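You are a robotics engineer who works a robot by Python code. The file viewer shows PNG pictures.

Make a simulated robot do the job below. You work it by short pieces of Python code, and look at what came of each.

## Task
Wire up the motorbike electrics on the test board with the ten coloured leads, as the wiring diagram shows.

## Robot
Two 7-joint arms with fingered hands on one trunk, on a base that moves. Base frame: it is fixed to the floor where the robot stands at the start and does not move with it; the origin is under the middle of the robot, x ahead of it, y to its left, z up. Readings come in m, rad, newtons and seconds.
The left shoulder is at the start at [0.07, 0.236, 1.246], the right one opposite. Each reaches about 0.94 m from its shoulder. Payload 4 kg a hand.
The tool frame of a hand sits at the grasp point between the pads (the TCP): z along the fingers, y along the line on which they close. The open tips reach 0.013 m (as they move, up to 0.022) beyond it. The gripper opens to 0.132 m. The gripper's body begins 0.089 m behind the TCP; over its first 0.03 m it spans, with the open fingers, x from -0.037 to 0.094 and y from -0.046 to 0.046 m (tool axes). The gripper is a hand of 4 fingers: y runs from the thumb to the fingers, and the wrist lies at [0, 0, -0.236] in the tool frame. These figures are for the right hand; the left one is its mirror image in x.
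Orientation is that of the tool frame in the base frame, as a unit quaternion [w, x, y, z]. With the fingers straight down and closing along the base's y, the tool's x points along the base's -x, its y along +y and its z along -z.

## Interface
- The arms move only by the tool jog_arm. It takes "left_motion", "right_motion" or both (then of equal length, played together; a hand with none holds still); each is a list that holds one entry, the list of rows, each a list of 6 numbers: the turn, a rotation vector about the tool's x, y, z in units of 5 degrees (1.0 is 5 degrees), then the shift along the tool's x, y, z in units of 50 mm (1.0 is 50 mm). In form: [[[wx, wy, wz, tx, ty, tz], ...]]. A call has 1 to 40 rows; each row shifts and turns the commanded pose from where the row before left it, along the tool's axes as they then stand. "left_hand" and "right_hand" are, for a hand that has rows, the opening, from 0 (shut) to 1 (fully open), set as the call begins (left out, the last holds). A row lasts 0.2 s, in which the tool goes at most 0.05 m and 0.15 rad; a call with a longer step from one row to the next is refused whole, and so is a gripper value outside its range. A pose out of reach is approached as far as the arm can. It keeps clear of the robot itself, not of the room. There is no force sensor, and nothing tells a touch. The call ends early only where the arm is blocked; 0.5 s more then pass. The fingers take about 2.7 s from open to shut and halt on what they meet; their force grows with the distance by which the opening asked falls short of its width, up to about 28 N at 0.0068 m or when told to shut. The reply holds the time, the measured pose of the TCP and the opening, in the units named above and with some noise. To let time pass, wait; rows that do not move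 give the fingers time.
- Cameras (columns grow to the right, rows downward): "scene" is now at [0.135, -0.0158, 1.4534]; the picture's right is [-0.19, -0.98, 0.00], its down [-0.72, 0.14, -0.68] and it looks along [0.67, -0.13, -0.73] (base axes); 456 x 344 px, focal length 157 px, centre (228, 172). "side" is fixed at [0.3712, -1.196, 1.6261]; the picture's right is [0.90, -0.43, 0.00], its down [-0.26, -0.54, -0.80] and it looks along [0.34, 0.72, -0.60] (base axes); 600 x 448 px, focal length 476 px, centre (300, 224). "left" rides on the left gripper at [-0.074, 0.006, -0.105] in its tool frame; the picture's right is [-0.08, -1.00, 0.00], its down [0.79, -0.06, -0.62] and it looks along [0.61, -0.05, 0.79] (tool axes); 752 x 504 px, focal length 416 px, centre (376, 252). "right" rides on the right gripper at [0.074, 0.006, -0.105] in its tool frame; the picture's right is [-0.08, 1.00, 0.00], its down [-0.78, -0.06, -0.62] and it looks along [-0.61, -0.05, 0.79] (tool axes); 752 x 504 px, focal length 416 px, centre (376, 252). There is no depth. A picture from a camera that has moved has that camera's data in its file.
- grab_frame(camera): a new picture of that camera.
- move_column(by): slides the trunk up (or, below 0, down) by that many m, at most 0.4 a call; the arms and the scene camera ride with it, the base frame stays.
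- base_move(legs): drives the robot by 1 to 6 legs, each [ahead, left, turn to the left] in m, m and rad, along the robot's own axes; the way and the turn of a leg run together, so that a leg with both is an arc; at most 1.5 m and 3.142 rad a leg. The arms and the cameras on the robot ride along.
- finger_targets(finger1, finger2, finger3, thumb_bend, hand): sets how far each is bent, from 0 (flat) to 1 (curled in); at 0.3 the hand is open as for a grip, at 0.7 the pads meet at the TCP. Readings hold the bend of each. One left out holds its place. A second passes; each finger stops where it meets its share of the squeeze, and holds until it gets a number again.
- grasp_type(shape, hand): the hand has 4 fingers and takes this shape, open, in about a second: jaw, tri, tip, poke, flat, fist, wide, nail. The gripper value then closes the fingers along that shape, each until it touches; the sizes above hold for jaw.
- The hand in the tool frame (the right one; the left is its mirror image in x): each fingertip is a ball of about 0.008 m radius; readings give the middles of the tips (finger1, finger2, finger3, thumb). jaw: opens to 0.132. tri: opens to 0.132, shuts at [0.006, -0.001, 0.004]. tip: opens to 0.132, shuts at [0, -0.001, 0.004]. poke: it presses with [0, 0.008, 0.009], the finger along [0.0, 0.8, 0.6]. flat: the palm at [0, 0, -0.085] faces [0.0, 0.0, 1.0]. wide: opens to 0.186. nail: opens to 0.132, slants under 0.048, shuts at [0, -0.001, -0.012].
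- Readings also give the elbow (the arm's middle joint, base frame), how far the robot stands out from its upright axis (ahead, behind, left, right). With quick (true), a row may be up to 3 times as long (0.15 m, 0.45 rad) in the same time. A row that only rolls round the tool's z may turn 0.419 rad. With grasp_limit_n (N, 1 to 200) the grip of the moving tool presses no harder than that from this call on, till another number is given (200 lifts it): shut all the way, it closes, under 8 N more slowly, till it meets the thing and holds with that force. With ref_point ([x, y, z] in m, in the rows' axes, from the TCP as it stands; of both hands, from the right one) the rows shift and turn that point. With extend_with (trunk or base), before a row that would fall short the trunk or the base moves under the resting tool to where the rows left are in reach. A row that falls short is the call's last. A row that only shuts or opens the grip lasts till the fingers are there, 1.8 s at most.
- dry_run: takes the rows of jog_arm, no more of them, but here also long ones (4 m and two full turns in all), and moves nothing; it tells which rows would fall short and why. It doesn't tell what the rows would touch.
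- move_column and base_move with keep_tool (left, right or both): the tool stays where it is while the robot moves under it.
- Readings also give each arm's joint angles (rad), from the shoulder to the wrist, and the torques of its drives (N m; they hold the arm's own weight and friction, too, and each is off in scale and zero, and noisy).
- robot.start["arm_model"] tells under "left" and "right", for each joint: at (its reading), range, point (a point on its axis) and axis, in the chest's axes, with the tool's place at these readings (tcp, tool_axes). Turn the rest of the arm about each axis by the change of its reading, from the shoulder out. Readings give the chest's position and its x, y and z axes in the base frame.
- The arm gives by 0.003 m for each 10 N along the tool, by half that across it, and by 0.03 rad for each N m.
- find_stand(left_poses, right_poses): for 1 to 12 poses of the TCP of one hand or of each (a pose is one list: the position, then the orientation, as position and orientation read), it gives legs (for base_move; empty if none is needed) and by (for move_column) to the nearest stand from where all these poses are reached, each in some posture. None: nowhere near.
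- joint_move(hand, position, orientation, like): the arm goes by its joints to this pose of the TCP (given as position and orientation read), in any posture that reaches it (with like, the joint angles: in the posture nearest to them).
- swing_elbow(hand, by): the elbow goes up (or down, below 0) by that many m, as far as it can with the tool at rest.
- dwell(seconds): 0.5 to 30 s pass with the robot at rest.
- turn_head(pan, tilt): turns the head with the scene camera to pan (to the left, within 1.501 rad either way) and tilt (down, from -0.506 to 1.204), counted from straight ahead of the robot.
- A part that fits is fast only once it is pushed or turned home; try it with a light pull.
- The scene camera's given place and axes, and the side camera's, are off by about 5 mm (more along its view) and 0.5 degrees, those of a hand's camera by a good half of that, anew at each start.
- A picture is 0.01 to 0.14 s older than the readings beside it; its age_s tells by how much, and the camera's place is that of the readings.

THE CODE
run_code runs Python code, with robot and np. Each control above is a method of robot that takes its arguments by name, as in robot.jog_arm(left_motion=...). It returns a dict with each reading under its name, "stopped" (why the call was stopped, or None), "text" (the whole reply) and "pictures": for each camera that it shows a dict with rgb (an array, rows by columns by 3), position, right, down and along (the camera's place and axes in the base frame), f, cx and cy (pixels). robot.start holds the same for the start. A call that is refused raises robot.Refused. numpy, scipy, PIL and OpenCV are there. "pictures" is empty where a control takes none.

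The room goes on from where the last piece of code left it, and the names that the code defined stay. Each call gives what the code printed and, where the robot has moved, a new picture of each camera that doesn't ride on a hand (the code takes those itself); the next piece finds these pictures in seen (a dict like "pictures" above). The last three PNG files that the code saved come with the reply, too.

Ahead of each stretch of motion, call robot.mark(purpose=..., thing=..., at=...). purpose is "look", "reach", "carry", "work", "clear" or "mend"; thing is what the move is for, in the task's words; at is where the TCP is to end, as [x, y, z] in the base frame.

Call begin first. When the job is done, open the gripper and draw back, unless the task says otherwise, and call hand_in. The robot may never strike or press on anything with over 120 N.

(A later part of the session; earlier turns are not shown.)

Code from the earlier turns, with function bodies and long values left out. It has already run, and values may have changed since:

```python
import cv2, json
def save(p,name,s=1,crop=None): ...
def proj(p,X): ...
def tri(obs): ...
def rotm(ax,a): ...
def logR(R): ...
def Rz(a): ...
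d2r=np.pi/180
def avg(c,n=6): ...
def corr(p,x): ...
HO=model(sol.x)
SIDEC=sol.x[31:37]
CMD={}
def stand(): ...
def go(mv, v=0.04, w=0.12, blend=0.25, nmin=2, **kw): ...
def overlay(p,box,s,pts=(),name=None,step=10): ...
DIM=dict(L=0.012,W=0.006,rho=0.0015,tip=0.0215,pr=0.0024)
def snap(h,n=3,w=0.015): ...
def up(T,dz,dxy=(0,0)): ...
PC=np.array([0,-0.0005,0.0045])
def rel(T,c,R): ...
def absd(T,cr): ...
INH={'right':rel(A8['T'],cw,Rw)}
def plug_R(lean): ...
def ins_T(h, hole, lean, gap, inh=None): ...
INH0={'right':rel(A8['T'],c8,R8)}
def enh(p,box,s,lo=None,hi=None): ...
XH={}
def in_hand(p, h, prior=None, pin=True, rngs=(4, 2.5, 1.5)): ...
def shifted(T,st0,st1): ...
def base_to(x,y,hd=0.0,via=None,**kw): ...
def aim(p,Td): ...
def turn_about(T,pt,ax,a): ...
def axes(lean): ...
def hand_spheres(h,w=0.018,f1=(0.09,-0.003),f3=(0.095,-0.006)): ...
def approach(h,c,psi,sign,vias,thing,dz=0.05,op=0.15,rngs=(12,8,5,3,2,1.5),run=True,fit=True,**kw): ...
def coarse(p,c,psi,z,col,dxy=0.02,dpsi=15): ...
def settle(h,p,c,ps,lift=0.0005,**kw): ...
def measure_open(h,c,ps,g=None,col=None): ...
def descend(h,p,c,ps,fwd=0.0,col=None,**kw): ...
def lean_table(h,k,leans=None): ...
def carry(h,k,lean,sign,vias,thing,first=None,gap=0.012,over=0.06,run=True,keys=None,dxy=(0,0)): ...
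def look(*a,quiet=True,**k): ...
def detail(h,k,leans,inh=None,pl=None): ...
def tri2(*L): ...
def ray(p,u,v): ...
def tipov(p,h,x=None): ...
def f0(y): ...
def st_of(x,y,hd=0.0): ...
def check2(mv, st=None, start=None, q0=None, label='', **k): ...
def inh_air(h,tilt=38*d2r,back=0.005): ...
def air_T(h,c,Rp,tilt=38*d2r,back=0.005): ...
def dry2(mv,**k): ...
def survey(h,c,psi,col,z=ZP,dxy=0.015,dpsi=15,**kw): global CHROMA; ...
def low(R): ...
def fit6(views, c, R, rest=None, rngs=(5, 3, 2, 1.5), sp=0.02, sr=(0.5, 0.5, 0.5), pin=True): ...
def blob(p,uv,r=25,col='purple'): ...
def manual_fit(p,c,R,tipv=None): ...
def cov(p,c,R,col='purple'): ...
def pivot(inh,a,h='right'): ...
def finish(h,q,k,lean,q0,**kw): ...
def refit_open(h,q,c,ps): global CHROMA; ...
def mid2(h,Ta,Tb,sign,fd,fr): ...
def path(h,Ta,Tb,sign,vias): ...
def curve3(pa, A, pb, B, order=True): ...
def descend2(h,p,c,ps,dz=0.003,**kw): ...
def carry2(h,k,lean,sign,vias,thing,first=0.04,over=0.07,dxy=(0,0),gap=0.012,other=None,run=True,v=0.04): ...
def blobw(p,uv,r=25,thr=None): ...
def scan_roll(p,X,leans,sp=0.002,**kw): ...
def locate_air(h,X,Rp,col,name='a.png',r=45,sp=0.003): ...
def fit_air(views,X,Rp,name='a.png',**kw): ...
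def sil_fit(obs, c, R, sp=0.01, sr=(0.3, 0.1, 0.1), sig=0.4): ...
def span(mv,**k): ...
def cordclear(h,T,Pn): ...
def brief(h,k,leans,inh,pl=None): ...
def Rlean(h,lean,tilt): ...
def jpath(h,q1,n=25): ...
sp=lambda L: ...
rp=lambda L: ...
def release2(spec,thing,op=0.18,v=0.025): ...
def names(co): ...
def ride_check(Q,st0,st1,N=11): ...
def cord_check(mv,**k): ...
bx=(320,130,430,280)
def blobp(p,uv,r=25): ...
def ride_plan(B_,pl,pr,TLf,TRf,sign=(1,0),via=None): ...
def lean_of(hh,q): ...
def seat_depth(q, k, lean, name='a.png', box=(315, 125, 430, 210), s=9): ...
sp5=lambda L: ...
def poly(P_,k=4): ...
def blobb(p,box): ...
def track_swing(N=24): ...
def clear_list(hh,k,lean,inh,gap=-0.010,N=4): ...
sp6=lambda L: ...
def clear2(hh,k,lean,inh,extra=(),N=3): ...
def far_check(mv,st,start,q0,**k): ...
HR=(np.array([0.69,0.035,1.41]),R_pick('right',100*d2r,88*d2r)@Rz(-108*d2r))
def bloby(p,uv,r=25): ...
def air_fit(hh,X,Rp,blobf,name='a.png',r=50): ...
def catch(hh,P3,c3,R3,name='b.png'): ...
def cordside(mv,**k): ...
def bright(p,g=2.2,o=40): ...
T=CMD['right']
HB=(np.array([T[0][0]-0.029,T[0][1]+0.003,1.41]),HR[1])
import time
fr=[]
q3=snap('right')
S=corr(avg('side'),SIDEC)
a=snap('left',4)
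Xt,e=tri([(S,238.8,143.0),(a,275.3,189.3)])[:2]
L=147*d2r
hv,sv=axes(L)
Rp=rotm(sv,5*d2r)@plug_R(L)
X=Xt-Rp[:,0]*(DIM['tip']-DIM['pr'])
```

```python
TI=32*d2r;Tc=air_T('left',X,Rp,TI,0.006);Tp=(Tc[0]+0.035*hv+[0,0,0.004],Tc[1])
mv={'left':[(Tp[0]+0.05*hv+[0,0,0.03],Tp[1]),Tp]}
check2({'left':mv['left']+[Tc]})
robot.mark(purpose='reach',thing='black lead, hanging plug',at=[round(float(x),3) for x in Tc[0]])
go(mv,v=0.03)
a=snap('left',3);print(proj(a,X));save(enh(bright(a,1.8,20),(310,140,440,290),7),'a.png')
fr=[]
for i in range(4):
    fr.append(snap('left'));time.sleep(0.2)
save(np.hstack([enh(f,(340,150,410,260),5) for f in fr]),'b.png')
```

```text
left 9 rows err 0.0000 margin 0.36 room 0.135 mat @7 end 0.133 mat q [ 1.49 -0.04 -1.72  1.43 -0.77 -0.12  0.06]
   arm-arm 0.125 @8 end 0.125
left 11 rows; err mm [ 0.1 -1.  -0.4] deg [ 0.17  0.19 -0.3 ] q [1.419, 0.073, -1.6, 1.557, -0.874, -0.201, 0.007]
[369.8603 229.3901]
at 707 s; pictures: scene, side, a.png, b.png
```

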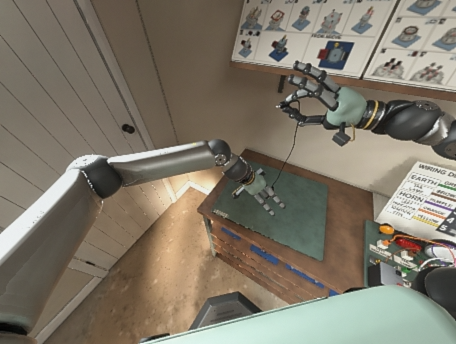

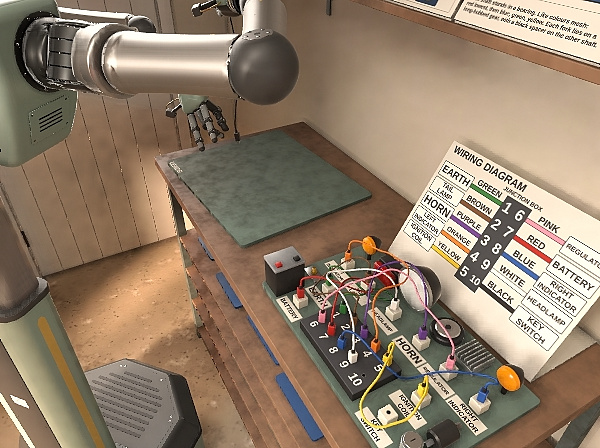

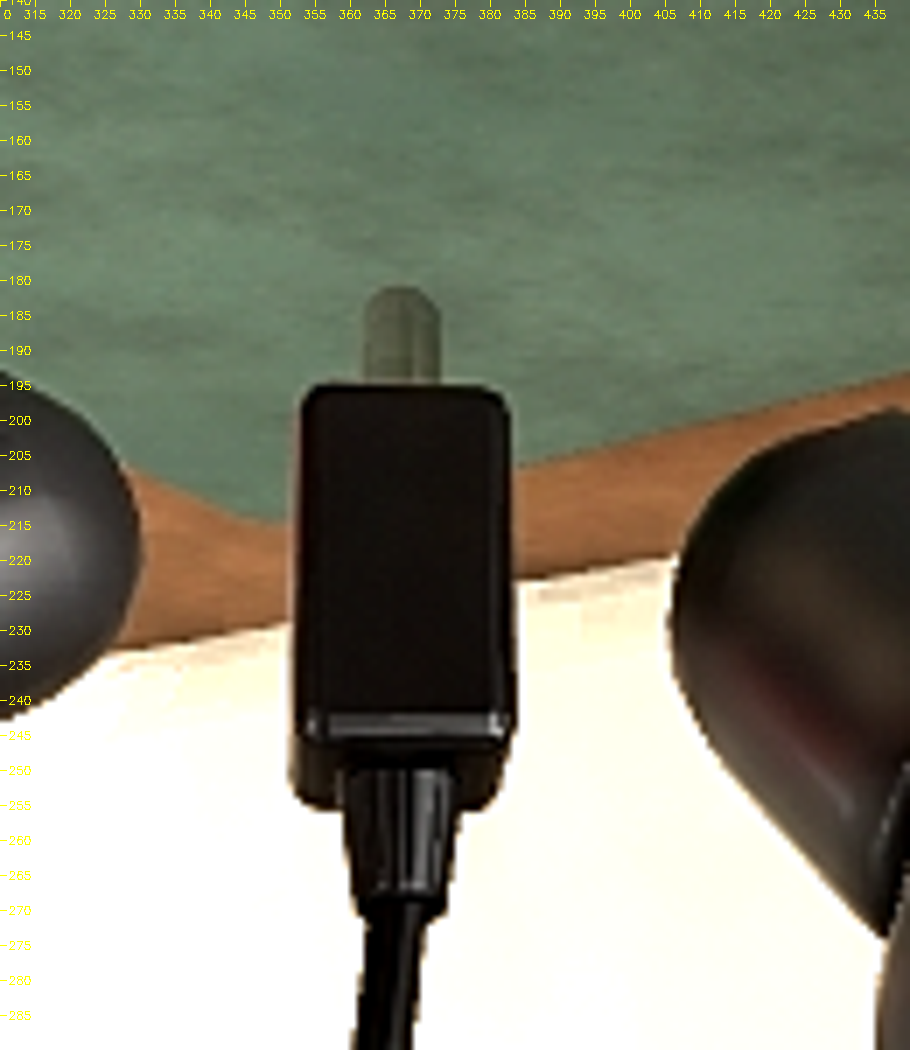

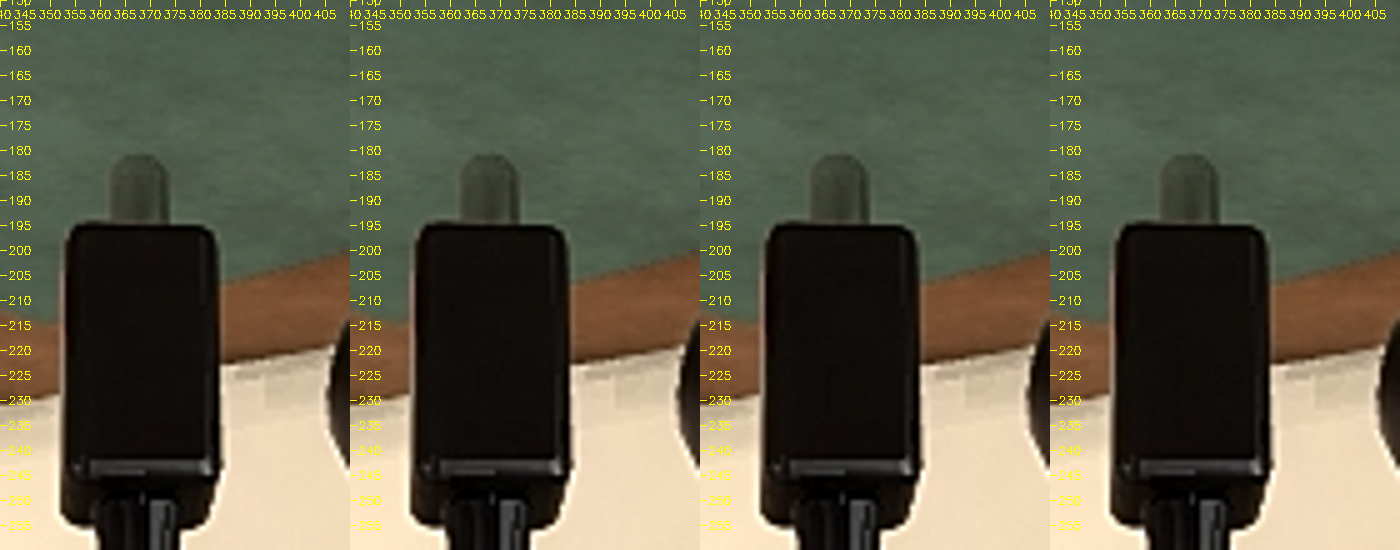

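```python
def blobk(p,uv,r):
    u0,v0=int(uv[0]),int(uv[1]);a=p['rgb'][v0-r:v0+r,u0-26:u0+26].astype(float).max(2);m=(a<34).astype(np.uint8);d=cv2.distanceTransform(m,cv2.DIST_L2,3);m2=d>0.7*d.max();v,u=np.nonzero(m2)
    return np.array([u.mean()+u0-26+0.5,v.mean()+v0-r+0.5])
CHROMA=False
print(blobk(a,proj(a,X),45))
P3,c3,R3=air_fit('left',X,Rp,lambda p,uv,r:np.array([367.5,224.5]))
obs=[(P3,'p',(367.6,180.9),90),(P3,'p',(361.9,188),180),(P3,'p',(373.2,188),0),(P3,'f',(368,195.1),90),(P3,'f',(352.9,200),179),(P3,'f',(383,200),1),(P3,'r',(351.6,246),180),(P3,'r',(383.6,242),0),(P3,'r',(367,255.7),270)]
c4,R4=sil_fit(obs,X,Rp,sp=0.003,sr=(0.1,0.05,0.1))
```

```text
[364.3889 263.5   ]
  at [ 0.7314 -0.0356  1.0343] axis [ 0.091 -0.108 -0.99 ] face 145.4 {'rms': array([0.2]), 'bias': np.float64(0.04), 'sd': array([1.6, 1. , 0.7, 0.8, 1.5, 0.3]), 'cost': np.float64(4.2)}
  pinch in plug frame [-18.5   1.9  38.4]
  at [ 0.7299 -0.0348  1.0349] axis [ 0.106 -0.118 -0.987] face 149.7 res [ 0.1 -0.1  0.2  0.4  0.1 -0.4 -0.5 -0.3  0.5] sd [1.1 0.7 0.4 2.1 1.4 0.4]
at 707 s; pictures: a.png
```

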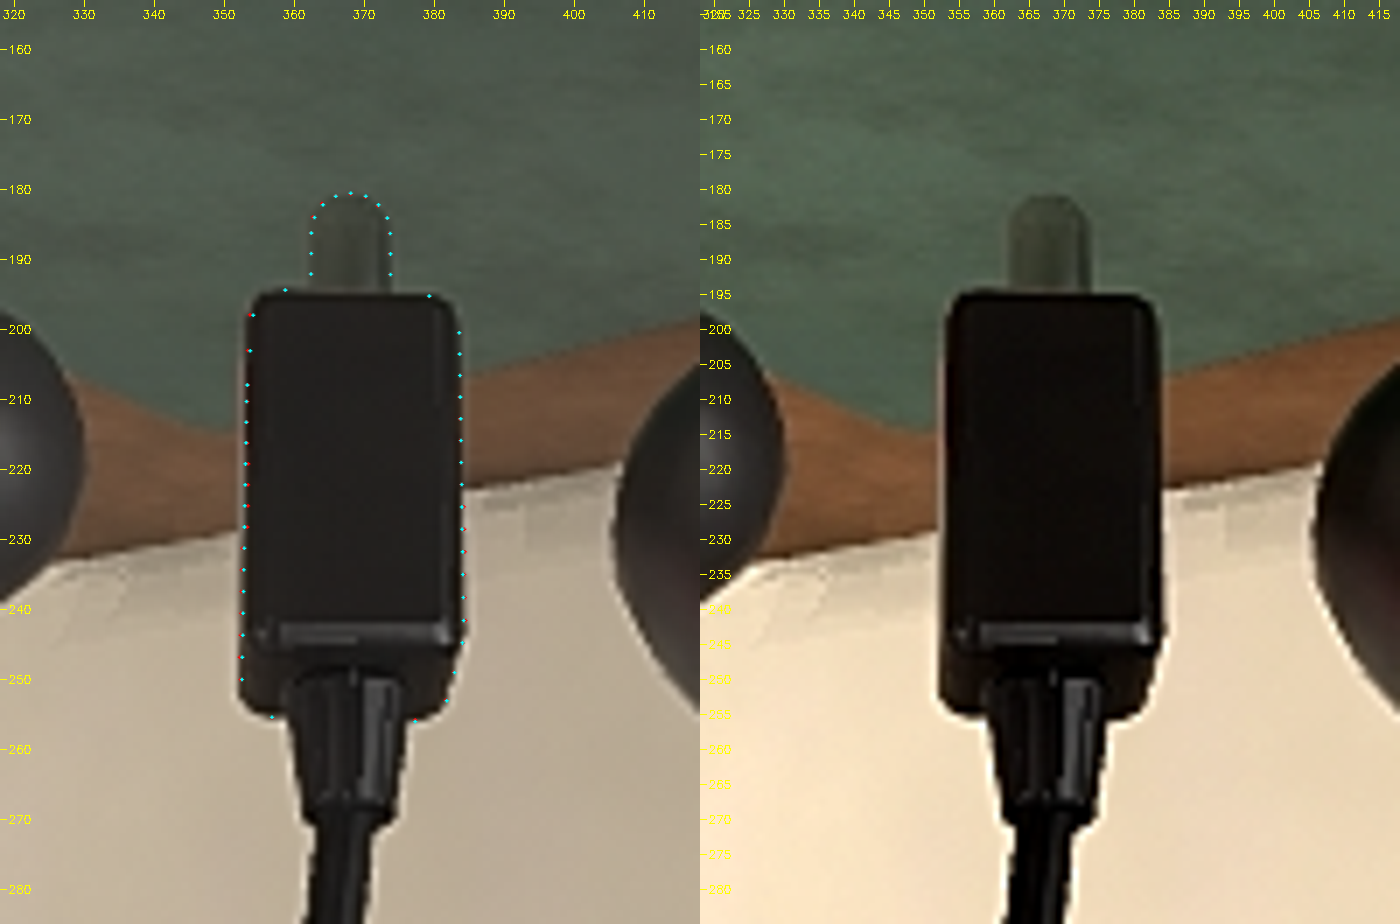

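```python
cm=(c3+c4)/2;L=np.arctan2(R3[1,2],R3[0,2]);hv,sv=axes(L)
Td=aim(P3,air_T('left',cm+0.0015*R3[:,2],R3,TI,0.006))
go({'left':[(Td[0]+0.014*R3[:,2],Td[1]),Td]},v=0.010)
P3,c3,R3=air_fit('left',cm,R3,lambda p,uv,r:uv,r=60)
```

```text
left 6 rows; err mm [-0.8 -0.   0.5] deg [ 0.16  0.07 -0.2 ] q [1.382, 0.002, -1.599, 1.414, -0.806, -0.129, -0.075]
  at [ 0.7295 -0.0337  1.034 ] axis [ 0.11  -0.124 -0.986] face 143.8 {'rms': array([0.16]), 'bias': np.float64(0.21), 'sd': array([1. , 0.6, 0.4, 0.6, 1.1, 0.2]), 'cost': np.float64(3.2)}
  pinch in plug frame [-7.2  0.2  0.4]
at 709 s; pictures: scene, side, a.png
```

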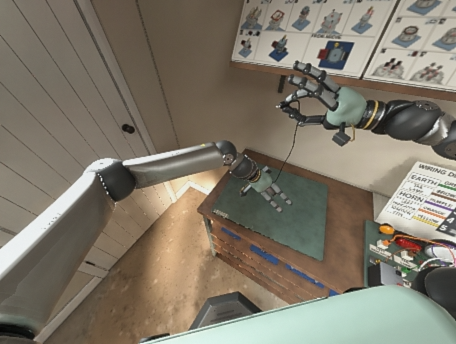

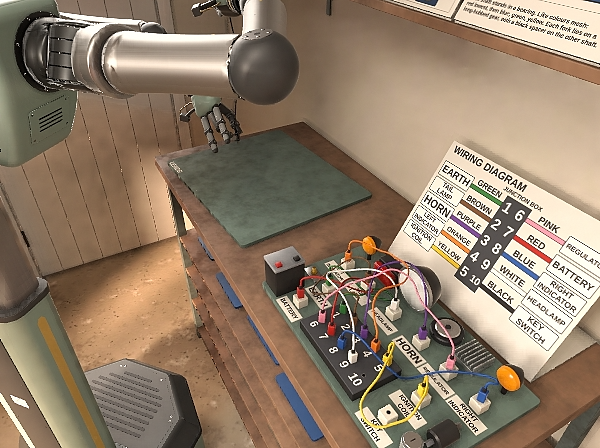

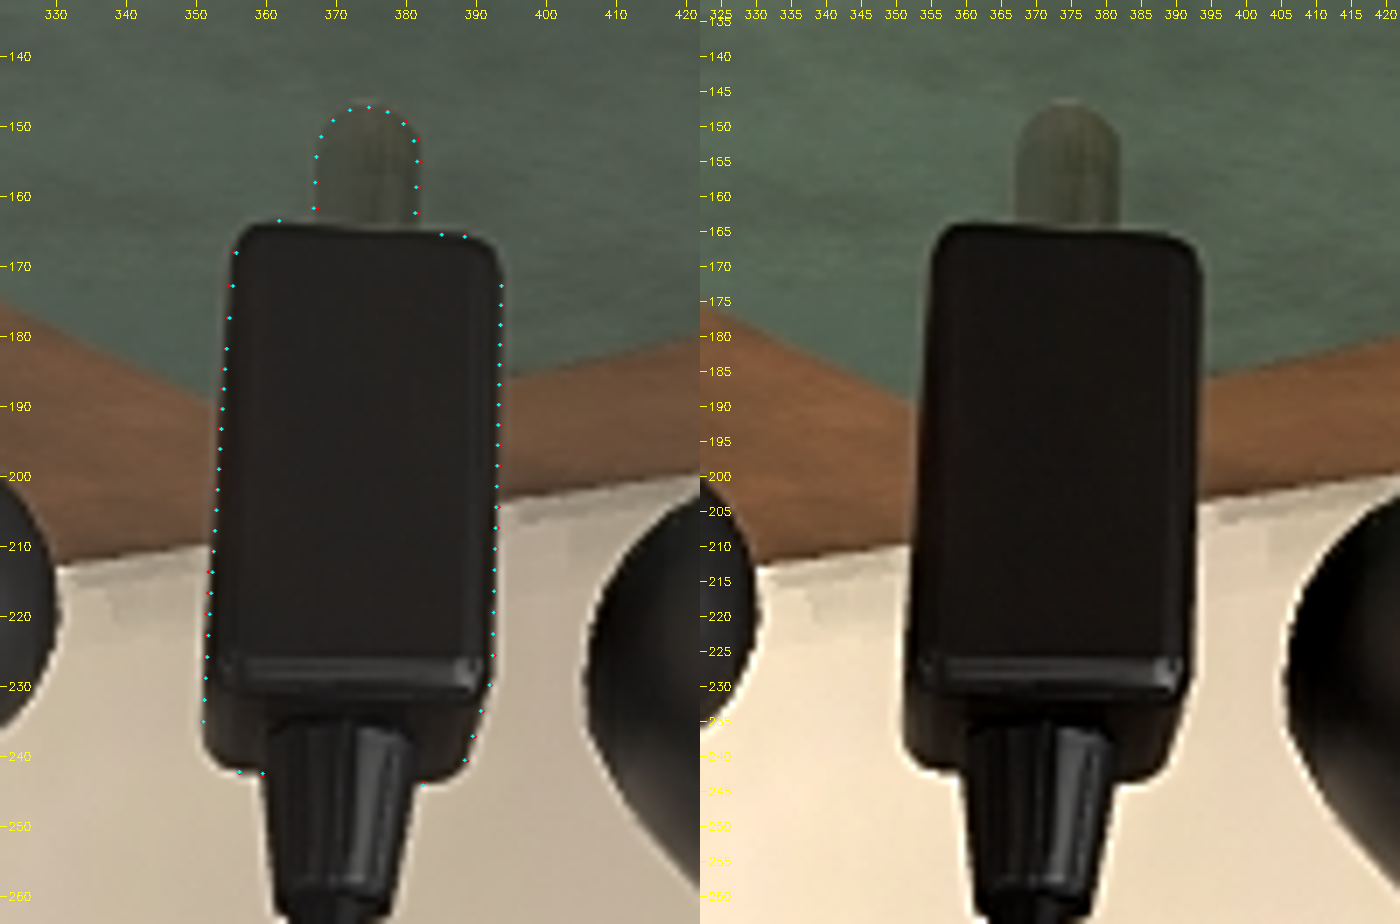

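```python
P5=catch('left',P3,c3,R3)
save(enh(bright(snap('left',3),1.8,20),(335,135,410,265),8),'c.png')
```

```text
0.011
[-0.6  0.5  0.   0.9  0.  -2.5] 0.35854021666571817 0.3607045203754336
at 711 s; pictures: scene, side, b.png, c.png
```

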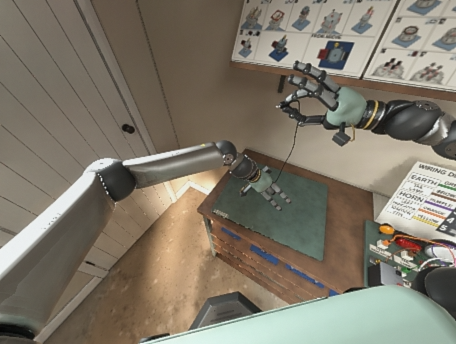

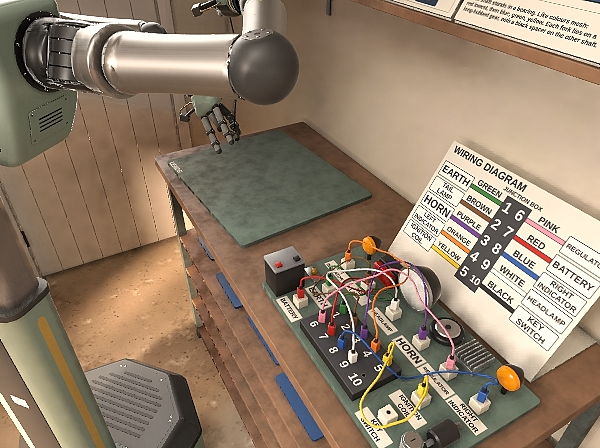

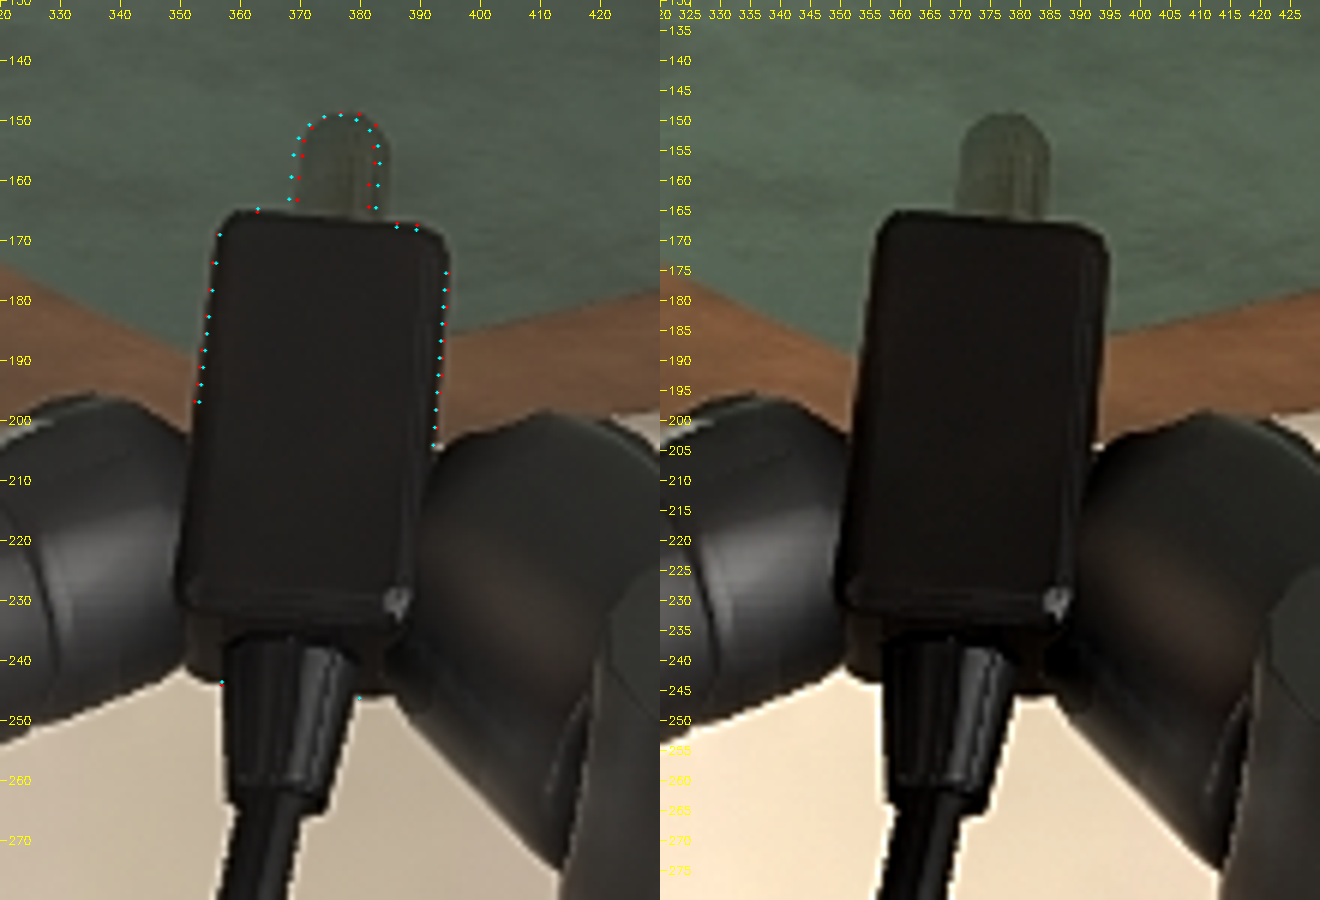

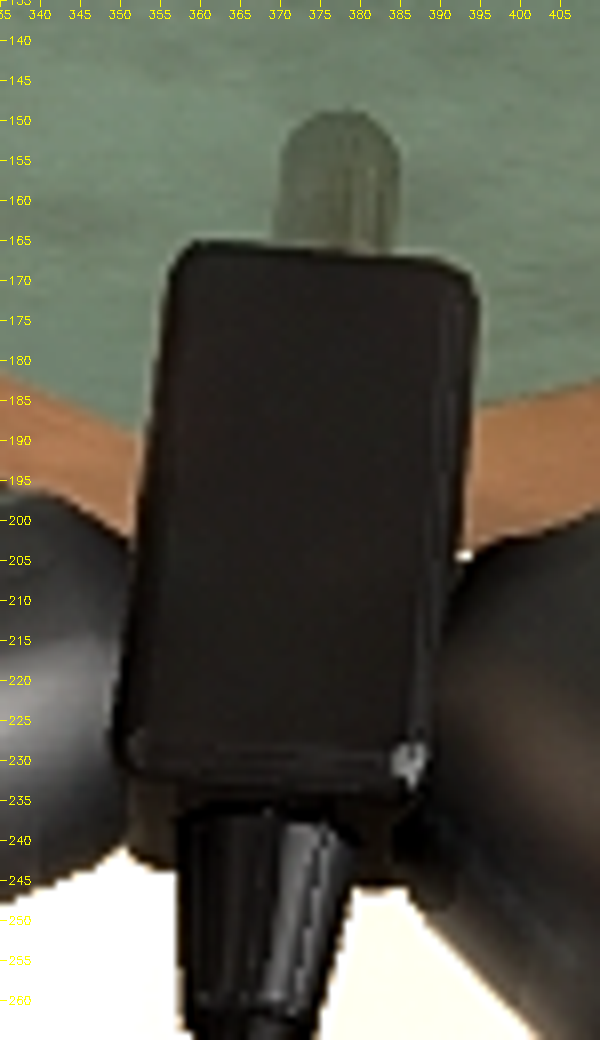

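```python
q=snap('left',3);c_,R_=absd(q['T'],INH0['left'])
obs=[(q,'p',(378,148.7),85),(q,'p',(370.0,156),175),(q,'p',(385.2,157.3),-5),(q,'f',(376,166.3),85.5),(q,'f',(355.7,172),173),(q,'f',(395.0,175),-6),(q,'r',(349.0,227),173),(q,'r',(356,243.8),265),(q,'r',(381,246),265)]
c2,R2=sil_fit(obs,c_,R_,sp=0.001,sr=(0.1,0.015,0.08))
c0,R0_=rel(q['T'],c2,R2);print('pinch',np.round(R0_.T@(PC-c0)*1000,1),'rot',np.round(logR(R_.T@R2)/d2r,1))
INH0['left']=INH['left']=(c0,R0_);XH['left']=np.zeros(6)
for ln in(100,110,120,130):clear2('left','KEY',ln,INH['left'],extra=['J10'])
for ln in(220,230,240,250):clear2('right','J10',ln,INH['right'])
print()
for ln in(110,130,150,170,190):clear2('left','J10',ln,INH['left'],extra=['KEY'])
for ln in(180,200,220,240,260,280,300):clear2('right','KEY',ln,INH['right'])
```

```text
at [ 0.7296 -0.0336  1.0345] axis [ 0.134 -0.076 -0.988] face 150.8 res [-0.1 -0.5 -0.4  0.2 -0.1 -0.2  0.   0.1  0. ] sd [0.6 0.4 0.2 1.3 0.7 0.3]
pinch [-6.7 -0.1  0.5] rot [-6.9 -0.4 -3.1]
  l KEY 100 [(21, 'pCOIL', 'thumb'), (21, 'rCOIL', 'thumb'), (26, 'rJ9', 'cam')] {'y': -8}
  l KEY 110 [(26, 'pCOIL', 'thumb'), (28, 'rCOIL', 'thumb'), (31, 'board', 'thumb')] {'y': -8}
  l KEY 120 [(30, 'key', 'f2'), (30, 'pCOIL', 'thumb'), (30, 'rJ5', 'thumb')] {'y': -12}
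  l KEY 130 [(27, 'key', 'f2'), (28, 'rJ10', 'thumb'), (30, 'rJ5', 'thumb')] {'y': -10}
  r J10 220 [(9, 'jbox', 'thumb'), (11, 'pJ9', 'f2'), (16, 'rJ9', 'f2')] {'y': -2}
  r J10 230 [(9, 'jbox', 'thumb'), (14, 'pJ9', 'f2'), (20, 'rJ9', 'f2')] {'y': -2}
  r J10 240 [(9, 'jbox', 'thumb'), (18, 'pJ9', 'f2'), (22, 'pJ5', 'thumb')] {'y': -8}
  r J10 250 [(9, 'jbox', 'thumb'), (17, 'pJ5', 'thumb'), (21, 'pJ9', 'f2')] {'y': -8}

  l J10 110 [(5, 'rJ4', 'thumb'), (8, 'pJ5', 'thumb'), (9, 'jbox', 'thumb')] {'b': -3}
  l J10 130 [(6, 'pJ9', 'thumb'), (8, 'rJ9', 'thumb'), (9, 'jbox', 'thumb')] {'w': 2, 'b': -6}
  l J10 150 [(-3, 'rJ9', 'thumb'), (-2, 'pJ9', 'thumb'), (9, 'jbox', 'thumb')] {'w': -13, 'b': -9, 'y': -7}
  l J10 170 [(-10, 'rJ9', 'thumb'), (-10, 'rKEY', 'idle'), (-6, 'pJ9', 'thumb')] {'w': -10, 'b': 2, 'y': -10}
  l J10 190 [(-6, 'pJ9', 'thumb'), (-3, 'rJ9', 'thumb'), (-2, 'pKEY', 'idle')] {'w': -1, 'y': -6}
  r KEY 180 [(-4, 'jbox', 'idle'), (4, 'rJ9', 'idle'), (10, 'key', 'thumb')] {'y': -13}
  r KEY 200 [(6, 'jbox', 'idle'), (7, 'key', 'thumb'), (18, 'board', 'idle')] {'y': -8}
  r KEY 220 [(8, 'key', 'thumb'), (19, 'coil', 'thumb'), (26, 'jbox', 'idle')] {'y': -7}
  r KEY 240 [(11, 'key', 'thumb'), (14, 'coil', 'thumb'), (28, 'table', 'idle')] {'y': -7}
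  r KEY 260 [(17, 'coil', 'thumb'), (19, 'key', 'thumb'), (28, 'table', 'idle')] {'y': -8}
  r KEY 280 [(19, 'key', 'f2'), (19, 'pCOIL', 'thumb'), (19, 'rCOIL', 'thumb')] {'y': -9}
  r KEY 300 [(8, 'key', 'idle'), (8, 'rCOIL', 'thumb'), (15, 'pCOIL', 'thumb')] {'y': -10}
at 711 s; pictures: none, as the robot has not moved
```

```python
TRf=ins_T('right',HO['J10'],233*d2r,0.014);TLk=ins_T('left',HO['KEY'],115*d2r,0.014)
TLf=(np.array([0.80,-0.64,1.11]),ins_T('left',HO['KEY'],112*d2r,0.014)[1])
RRr=ins_T('right',HO['J10'],275*d2r,0.014)[1]
for B_ in[(0.10,-0.70,0),(0.13,-0.68,0),(0.08,-0.66,-5*d2r)]:
    print(B_);st1=st_of(*B_);st0=stand()
    RL1=(np.array([0.80,-0.66,1.15]),TLf[1]);RR1=(np.array([0.645,-0.79,1.15]),RRr)
    R0={'left':shifted(RL1,st1,st0),'right':shifted(RR1,st1,st0)};print(np.round(R0['left'][0],3),np.round(R0['right'][0],3));mv={}
    for hh,sg,vi in(('left',0,(0.05,-0.02,0)),('right',-1,(-0.02,-0.005,0))):
        Ta=CMD[hh];f=0.45;mv[hh]=[(Ta[0]*(1-f)+R0[hh][0]*f+vi,mid2(hh,Ta,R0[hh],sg,f,f)),R0[hh]]
    Q=check2(mv);span(mv);ride_check(Q,st0,st1)
    Q=check2({'left':[TLf],'right':[up(TRf,0.07),TRf]},st1,{'left':RL1,'right':RR1},Q)
    TRb=(np.array([0.55,-0.95,1.12]),TRf[1])
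    Q=check2({'right':[up(TRf,0.06),TRb]},st1,{'left':TLf,'right':TRf},Q)
    Q=check2({'left':[up(TLk,0.12),TLk]},st1,{'left':TLf,'right':TRb},Q)
cordside(mv)
```

```text
(0.1, -0.7, 0)
[0.648 0.324 1.15 ] [0.627 0.123 1.15 ]
 left 16 rows err 0.0000 margin 0.41 room 0.144 mat @1 end 0.253 table q [ 1.79  0.36 -1.88  1.12 -0.94  0.56 -0.3 ]
 right 16 rows err 0.0000 margin 0.24 room 0.115 shelf @12 end 0.124 shelf q [ 1.65  0.78 -1.61  1.66 -1.08  0.55 -0.68]
   arm-arm 0.055 @12 end 0.080
  span now 0.368 max 0.358 end 0.202
  ride {'left': [(np.float64(0.1318), 'shelf'), np.float64(0.107)], 'right': [(np.float64(0.123), 'shelf'), np.float64(0.155)]}
 left 9 rows err 0.0000 margin 0.54 room 0.117 head @7 end 0.116 head q [ 1.75  0.4  -1.93  1.14 -0.86  0.55 -0.32]
 right 9 rows err 0.0000 margin 0.44 room 0.026 rJ9 @7 end 0.021 rJ9 q [ 1.26  0.82 -1.7   1.76 -0.57 -0.15 -0.22]
   arm-arm 0.082 @0 end 0.130
 right 9 rows err 0.0000 margin 0.20 room 0.051 rJ9 @1 end 0.205 key q [ 1.49  1.55 -1.53  2.31 -0.87  0.13 -0.18]
   arm-arm 0.120 @1 end 0.294
 left 11 rows err 0.0000 margin 0.48 room 0.044 rCOIL @9 end 0.033 sKEY q [ 1.45  0.08 -1.87  1.25 -0.7   0.05 -0.02]
   arm-arm 0.065 @7 end 0.125
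(0.13, -0.68, 0)
[0.64  0.289 1.15 ] [0.62  0.088 1.15 ]
 left 16 rows err 0.0000 margin 0.41 room 0.144 mat @1 end 0.247 mat q [ 1.79  0.41 -1.83  1.29 -0.93  0.46 -0.21]
 right 16 rows err 0.0000 margin 0.24 room 0.123 shelf @12 end 0.132 shelf q [ 1.6   0.89 -1.54  1.78 -1.12  0.52 -0.67]
   arm-arm 0.055 @12 end 0.080
  span now 0.368 max 0.357 end 0.202
  ride {'left': [(np.float64(0.1318), 'shelf'), np.float64(0.107)], 'right': [(np.float64(0.1309), 'shelf'), np.float64(0.154)]}
 left 9 rows err 0.0000 margin 0.54 room 0.117 head @7 end 0.116 head q [ 1.75  0.45 -1.89  1.3  -0.85  0.45 -0.23]
 right 9 rows err 0.0000 margin 0.41 room 0.026 rJ9 @7 end 0.021 rJ9 q [ 1.22  0.92 -1.68  1.87 -0.56 -0.18 -0.25]
   arm-arm 0.082 @0 end 0.130
 right 9 rows err 0.0000 margin 0.15 room 0.051 rJ9 @1 end 0.205 key q [ 1.43  1.67 -1.49  2.37 -0.87  0.17 -0.23]
   arm-arm 0.120 @1 end 0.294
 left 11 rows err 0.0000 margin 0.46 room 0.044 rCOIL @9 end 0.033 sKEY q [ 1.44  0.06 -1.87  1.33 -0.7  -0.02  0.05]
   arm-arm 0.065 @7 end 0.125
(0.08, -0.66, -0.08726646259971647)
[0.644 0.352 1.15 ] [0.642 0.15  1.15 ]
 left 16 rows err 0.0000 margin 0.41 room 0.143 mat @1 end 0.254 table q [ 1.78  0.38 -1.88  1.09 -0.94  0.54 -0.27]
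 right 16 rows err 0.0000 margin 0.24 room 0.095 shelf @12 end 0.105 shelf q [ 1.73  0.65 -1.75  1.47 -1.05  0.7  -0.8 ]
   arm-arm 0.054 @12 end 0.080
  span now 0.368 max 0.358 end 0.202
  ride {'left': [(np.float64(0.1293), 'shelf'), np.float64(0.107)], 'right': [(np.float64(0.1008), 'shelf'), np.float64(0.153)]}
 left 9 rows err 0.0000 margin 0.54 room 0.117 head @7 end 0.116 head q [ 1.74  0.42 -1.93  1.12 -0.86  0.52 -0.28]
 right 9 rows err 0.0000 margin 0.46 room 0.026 rJ9 @7 end 0.021 rJ9 q [ 1.31  0.73 -1.74  1.61 -0.58 -0.01 -0.28]
   arm-arm 0.082 @0 end 0.130
 right 9 rows err 0.0000 margin 0.38 room 0.051 rJ9 @1 end 0.205 key q [ 1.56  1.41 -1.6   2.13 -0.89  0.22 -0.28]
   arm-arm 0.120 @1 end 0.294
 left 11 rows err 0.0000 margin 0.47 room 0.044 rCOIL @9 end 0.033 sKEY q [ 1.44  0.07 -1.87  1.15 -0.7   0.07  0.  ]
   arm-arm 0.065 @7 end 0.125
    0 rear az  -41 el  16 | left az  -28 dist 0.050 dz -0.362
    3 rear az  -34 el  34 | left az   20 dist 0.074 dz -0.287
    6 rear az  -27 el  52 | left az   42 dist 0.112 dz -0.207
    9 rear az  -18 el  67 | left az   63 dist 0.135 dz -0.131
   12 rear az   -8 el  80 | left az   79 dist 0.167 dz -0.056
code305:6: RuntimeWarning: invalid value encountered in arcsin
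  print('   %2d rear az %4.0f el %3.0f | left az %4.0f dist %.3f dz %.3f'%(i,np.arctan2(a[1],a[0])/d2r,np.arcsin(a[2])/d2r,np.arctan2(d[1],d[0])/d2r,np.hypot(d[0],d[1]),d[2]))
   15 rear az   13 el nan | left az   87 dist 0.196 dz -0.001
   15 rear az   13 el nan | left az   87 dist 0.196 dz -0.001
at 711 s; pictures: none, as the robot has not moved
```

```python
B_=(0.09,-0.68,-2*d2r);st1=st_of(*B_);st0=stand()
RL1=(np.array([0.795,-0.675,1.15]),TLf[1]);RR1=(np.array([0.635,-0.795,1.15]),ins_T('right',HO['J10'],277*d2r,0.014)[1])
R0={'left':shifted(RL1,st1,st0),'right':shifted(RR1,st1,st0)};mv={}
for hh,sg,vi in(('left',0,(0.05,-0.02,0)),('right',-1,(-0.02,-0.005,0))):
    Ta=CMD[hh];f=0.45;mv[hh]=[(Ta[0]*(1-f)+R0[hh][0]*f+vi,mid2(hh,Ta,R0[hh],sg,f,f)),R0[hh]]
Q=check2(mv);span(mv);ride_check(Q,st0,st1)
robot.mark(purpose='carry',thing='black lead',at=[round(float(x),3) for x in TRf[0]])
go(mv,v=0.025,w=0.11)
a=snap('right');b=snap('left')
save(np.hstack([a['rgb'],b['rgb']]),'a.png');save(np.hstack([enh(a,bx,5),enh(b,bx,5)]),'b.png')
```

```text
left 16 rows err 0.0000 margin 0.41 room 0.143 mat @1 end 0.253 mat q [ 1.78  0.34 -1.87  1.11 -0.93  0.53 -0.26]
 right 16 rows err 0.0000 margin 0.24 room 0.104 shelf @12 end 0.113 shelf q [ 1.7   0.75 -1.68  1.6  -1.08  0.63 -0.77]
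   arm-arm 0.051 @12 end 0.072
  span now 0.368 max 0.358 end 0.200
  ride {'left': [(np.float64(0.1357), 'shelf'), np.float64(0.107)], 'right': [(np.float64(0.1117), 'shelf'), np.float64(0.155)]}
left 20 rows; err mm [ 1.2  0.3 -0.4] deg [ 0.09 -0.17 -0.09] q [1.684, 0.351, -1.625, 1.068, -1.126, 0.391, -0.4]
right 20 rows; err mm [ 2.   1.8 -1.1] deg [ 0.11 -0.1  -0.27] q [1.56, 0.759, -1.456, 1.587, -1.244, 0.543, -0.833]
at 715 s; pictures: scene, side, a.png, b.png
```

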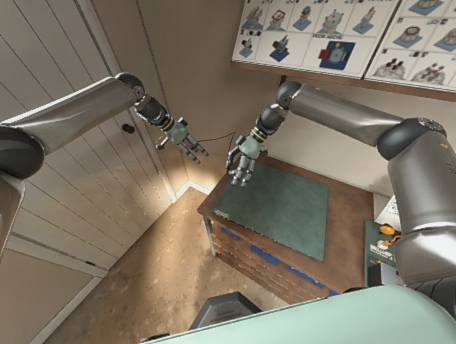

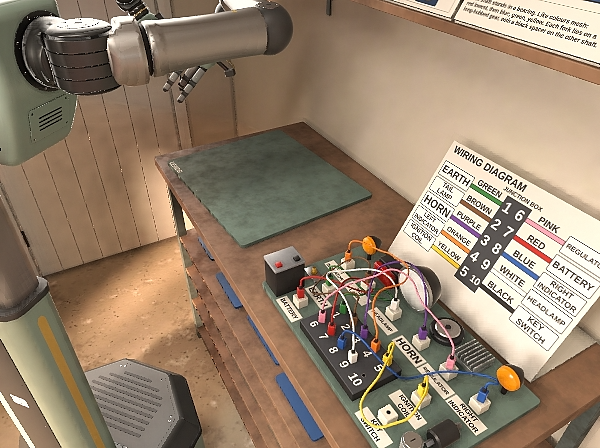

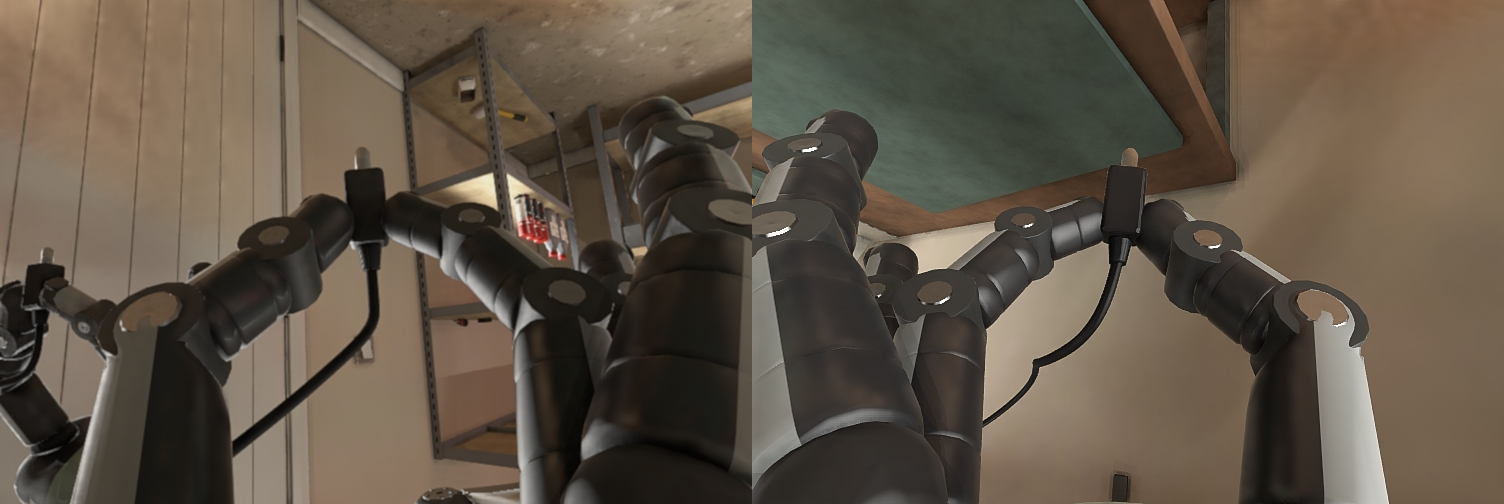

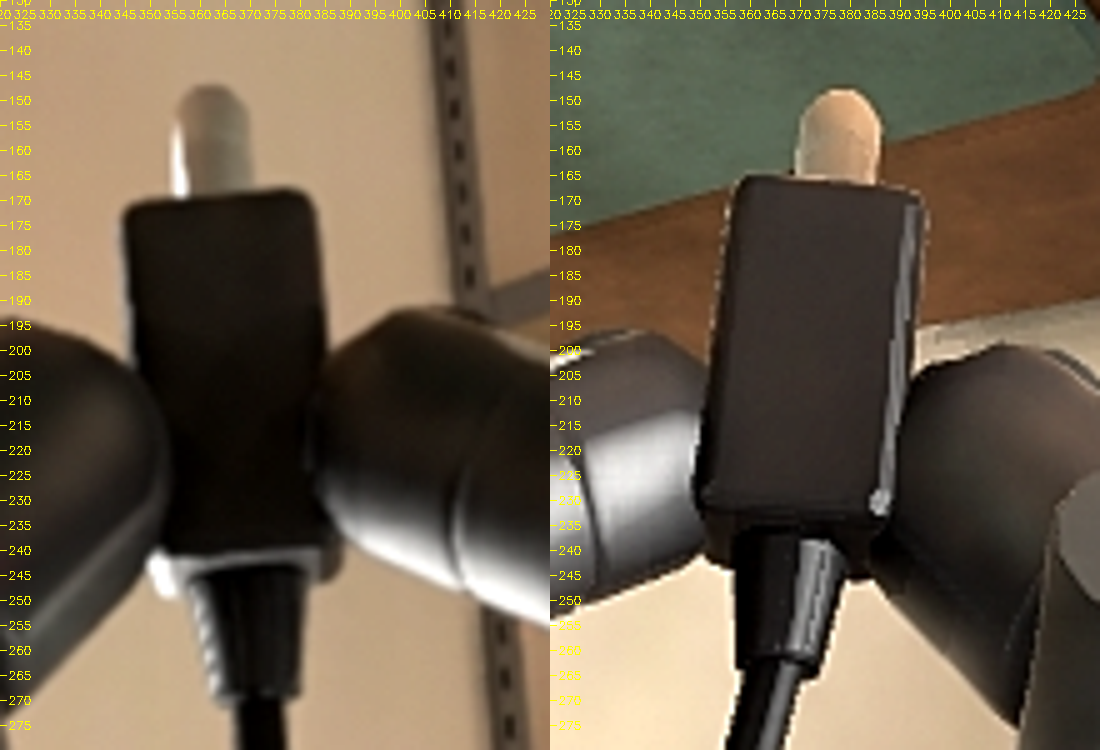

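```python
q=snap('right',3);cw,Rw,E=in_hand(q,'right',prior=(0.001,0.001,0.00005,0.02,0.002,0.03),rngs=(2.5,1.5));print(np.round(E['x']*[1e3,1e3,1e3,57,57,57],1),E['rms'])
save(overlay(q,bx,5,[(E['e'],(255,0,0)),(E['uv'],(0,255,255))]),'b.png')
r=base_to(*B_,via=(0.13,-0.43,0.37));print(r['stopped'])
K='J10';TRf=ins_T('right',HO[K],233*d2r,0.014)
Tm=up(TRf,0.04)
mv={'right':[(Tm[0]+[-0.01,-0.003,0.05],Rz(10*d2r)@Tm[1]),Tm],'left':[TLf]}
check2(mv,v=0.03);span(mv);cord_check(mv)
if r['stopped'] is None:
    robot.mark(purpose='carry',thing='black lead, plug to terminal 10',at=[round(float(x),3) for x in TRf[0]])
    go(mv,v=0.03,w=0.11)
a=snap('right',2);b=snap('left');save(np.hstack([a['rgb'],b['rgb']]),'a.png')
```

```text
[-0.4 -0.3 -0.  -0.3  0.   1.7] 0.2681381032932633
base [0.0902, -0.6901, -0.04] t 719.1
None
 right 8 rows err 0.0000 margin 0.31 room 0.056 rJ9 @6 end 0.045 rJ9 q [ 1.29  0.8  -1.6   1.74 -0.69 -0.08 -0.19]
 left 8 rows err 0.0000 margin 0.38 room 0.118 head @6 end 0.116 head q [ 1.71  0.44 -1.86  1.13 -0.92  0.5  -0.35]
   arm-arm 0.075 @0 end 0.122
  span now 0.199 max 0.216 end 0.216
  cords right [144, 128, 107, 86, 66, 43, 20, 8]
  cords left [108, 102, 94, 87, 81, 75, 72, 70]
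right 9 rows; err mm [0.2 0.3 0.4] deg [-0.13  0.2   0.35] q [1.164, 0.794, -1.401, 1.738, -0.81, -0.124, -0.255]
left 9 rows; err mm [-0.7  0.1 -1.4] deg [ 0.07 -0.14 -0.07] q [1.621, 0.45, -1.644, 1.103, -1.089, 0.38, -0.469]
at 722 s; pictures: scene, side, b.png, a.png
```

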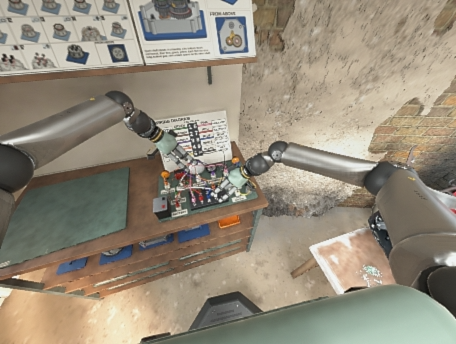

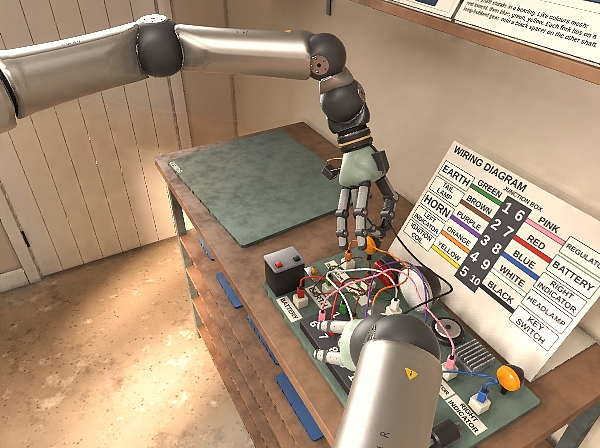

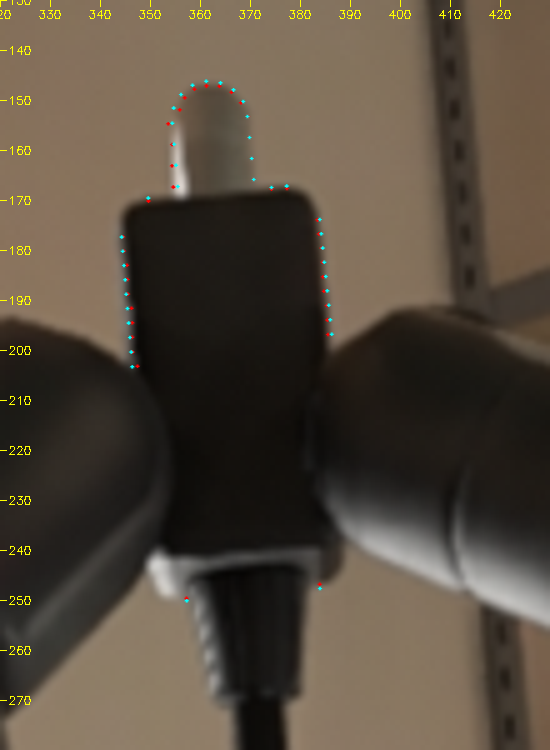

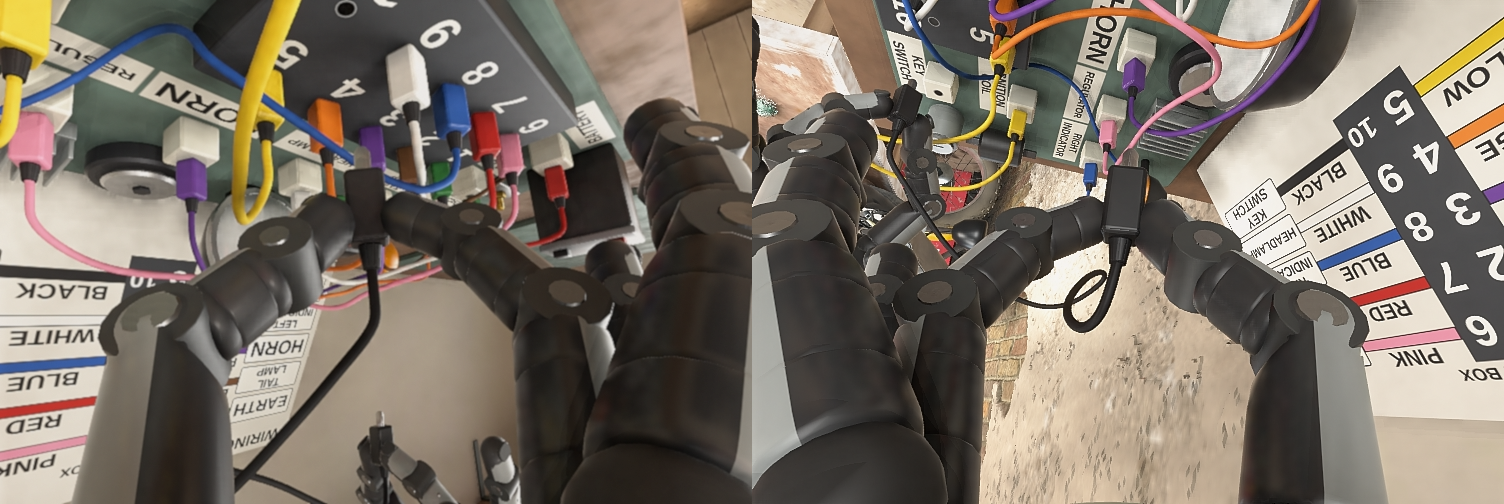

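```python
go({'right':[TRf]},v=0.012)
INH0['right']=INH['right'];XH['right']=np.zeros(6)
V=look('right',K,srch=0.006,prior=(0.0006,0.0004,0.00005,0.01,0.002,0.015))
```

```text
right 5 rows; err mm [-0.8  0.4 -0.3] deg [-0.13  0.2   0.35] q [1.108, 0.773, -1.445, 1.677, -0.726, -0.127, -0.326]
  holes
['J10']
  pnp [ 0.3 -0.1 -0.   0.1  0.1  0.1] max res 0.0 hand moved by [-0.3  0.1 -0.1]
  plug [-0.1  0.2  0.  -0.  -0.   0.5] 0.25 tip-hole [-0.8  0.2 13.6] toward cam 0.3 side -0.8 tilt [ 0.1 -0.5]
at 724 s; pictures: scene, side, a.png
```

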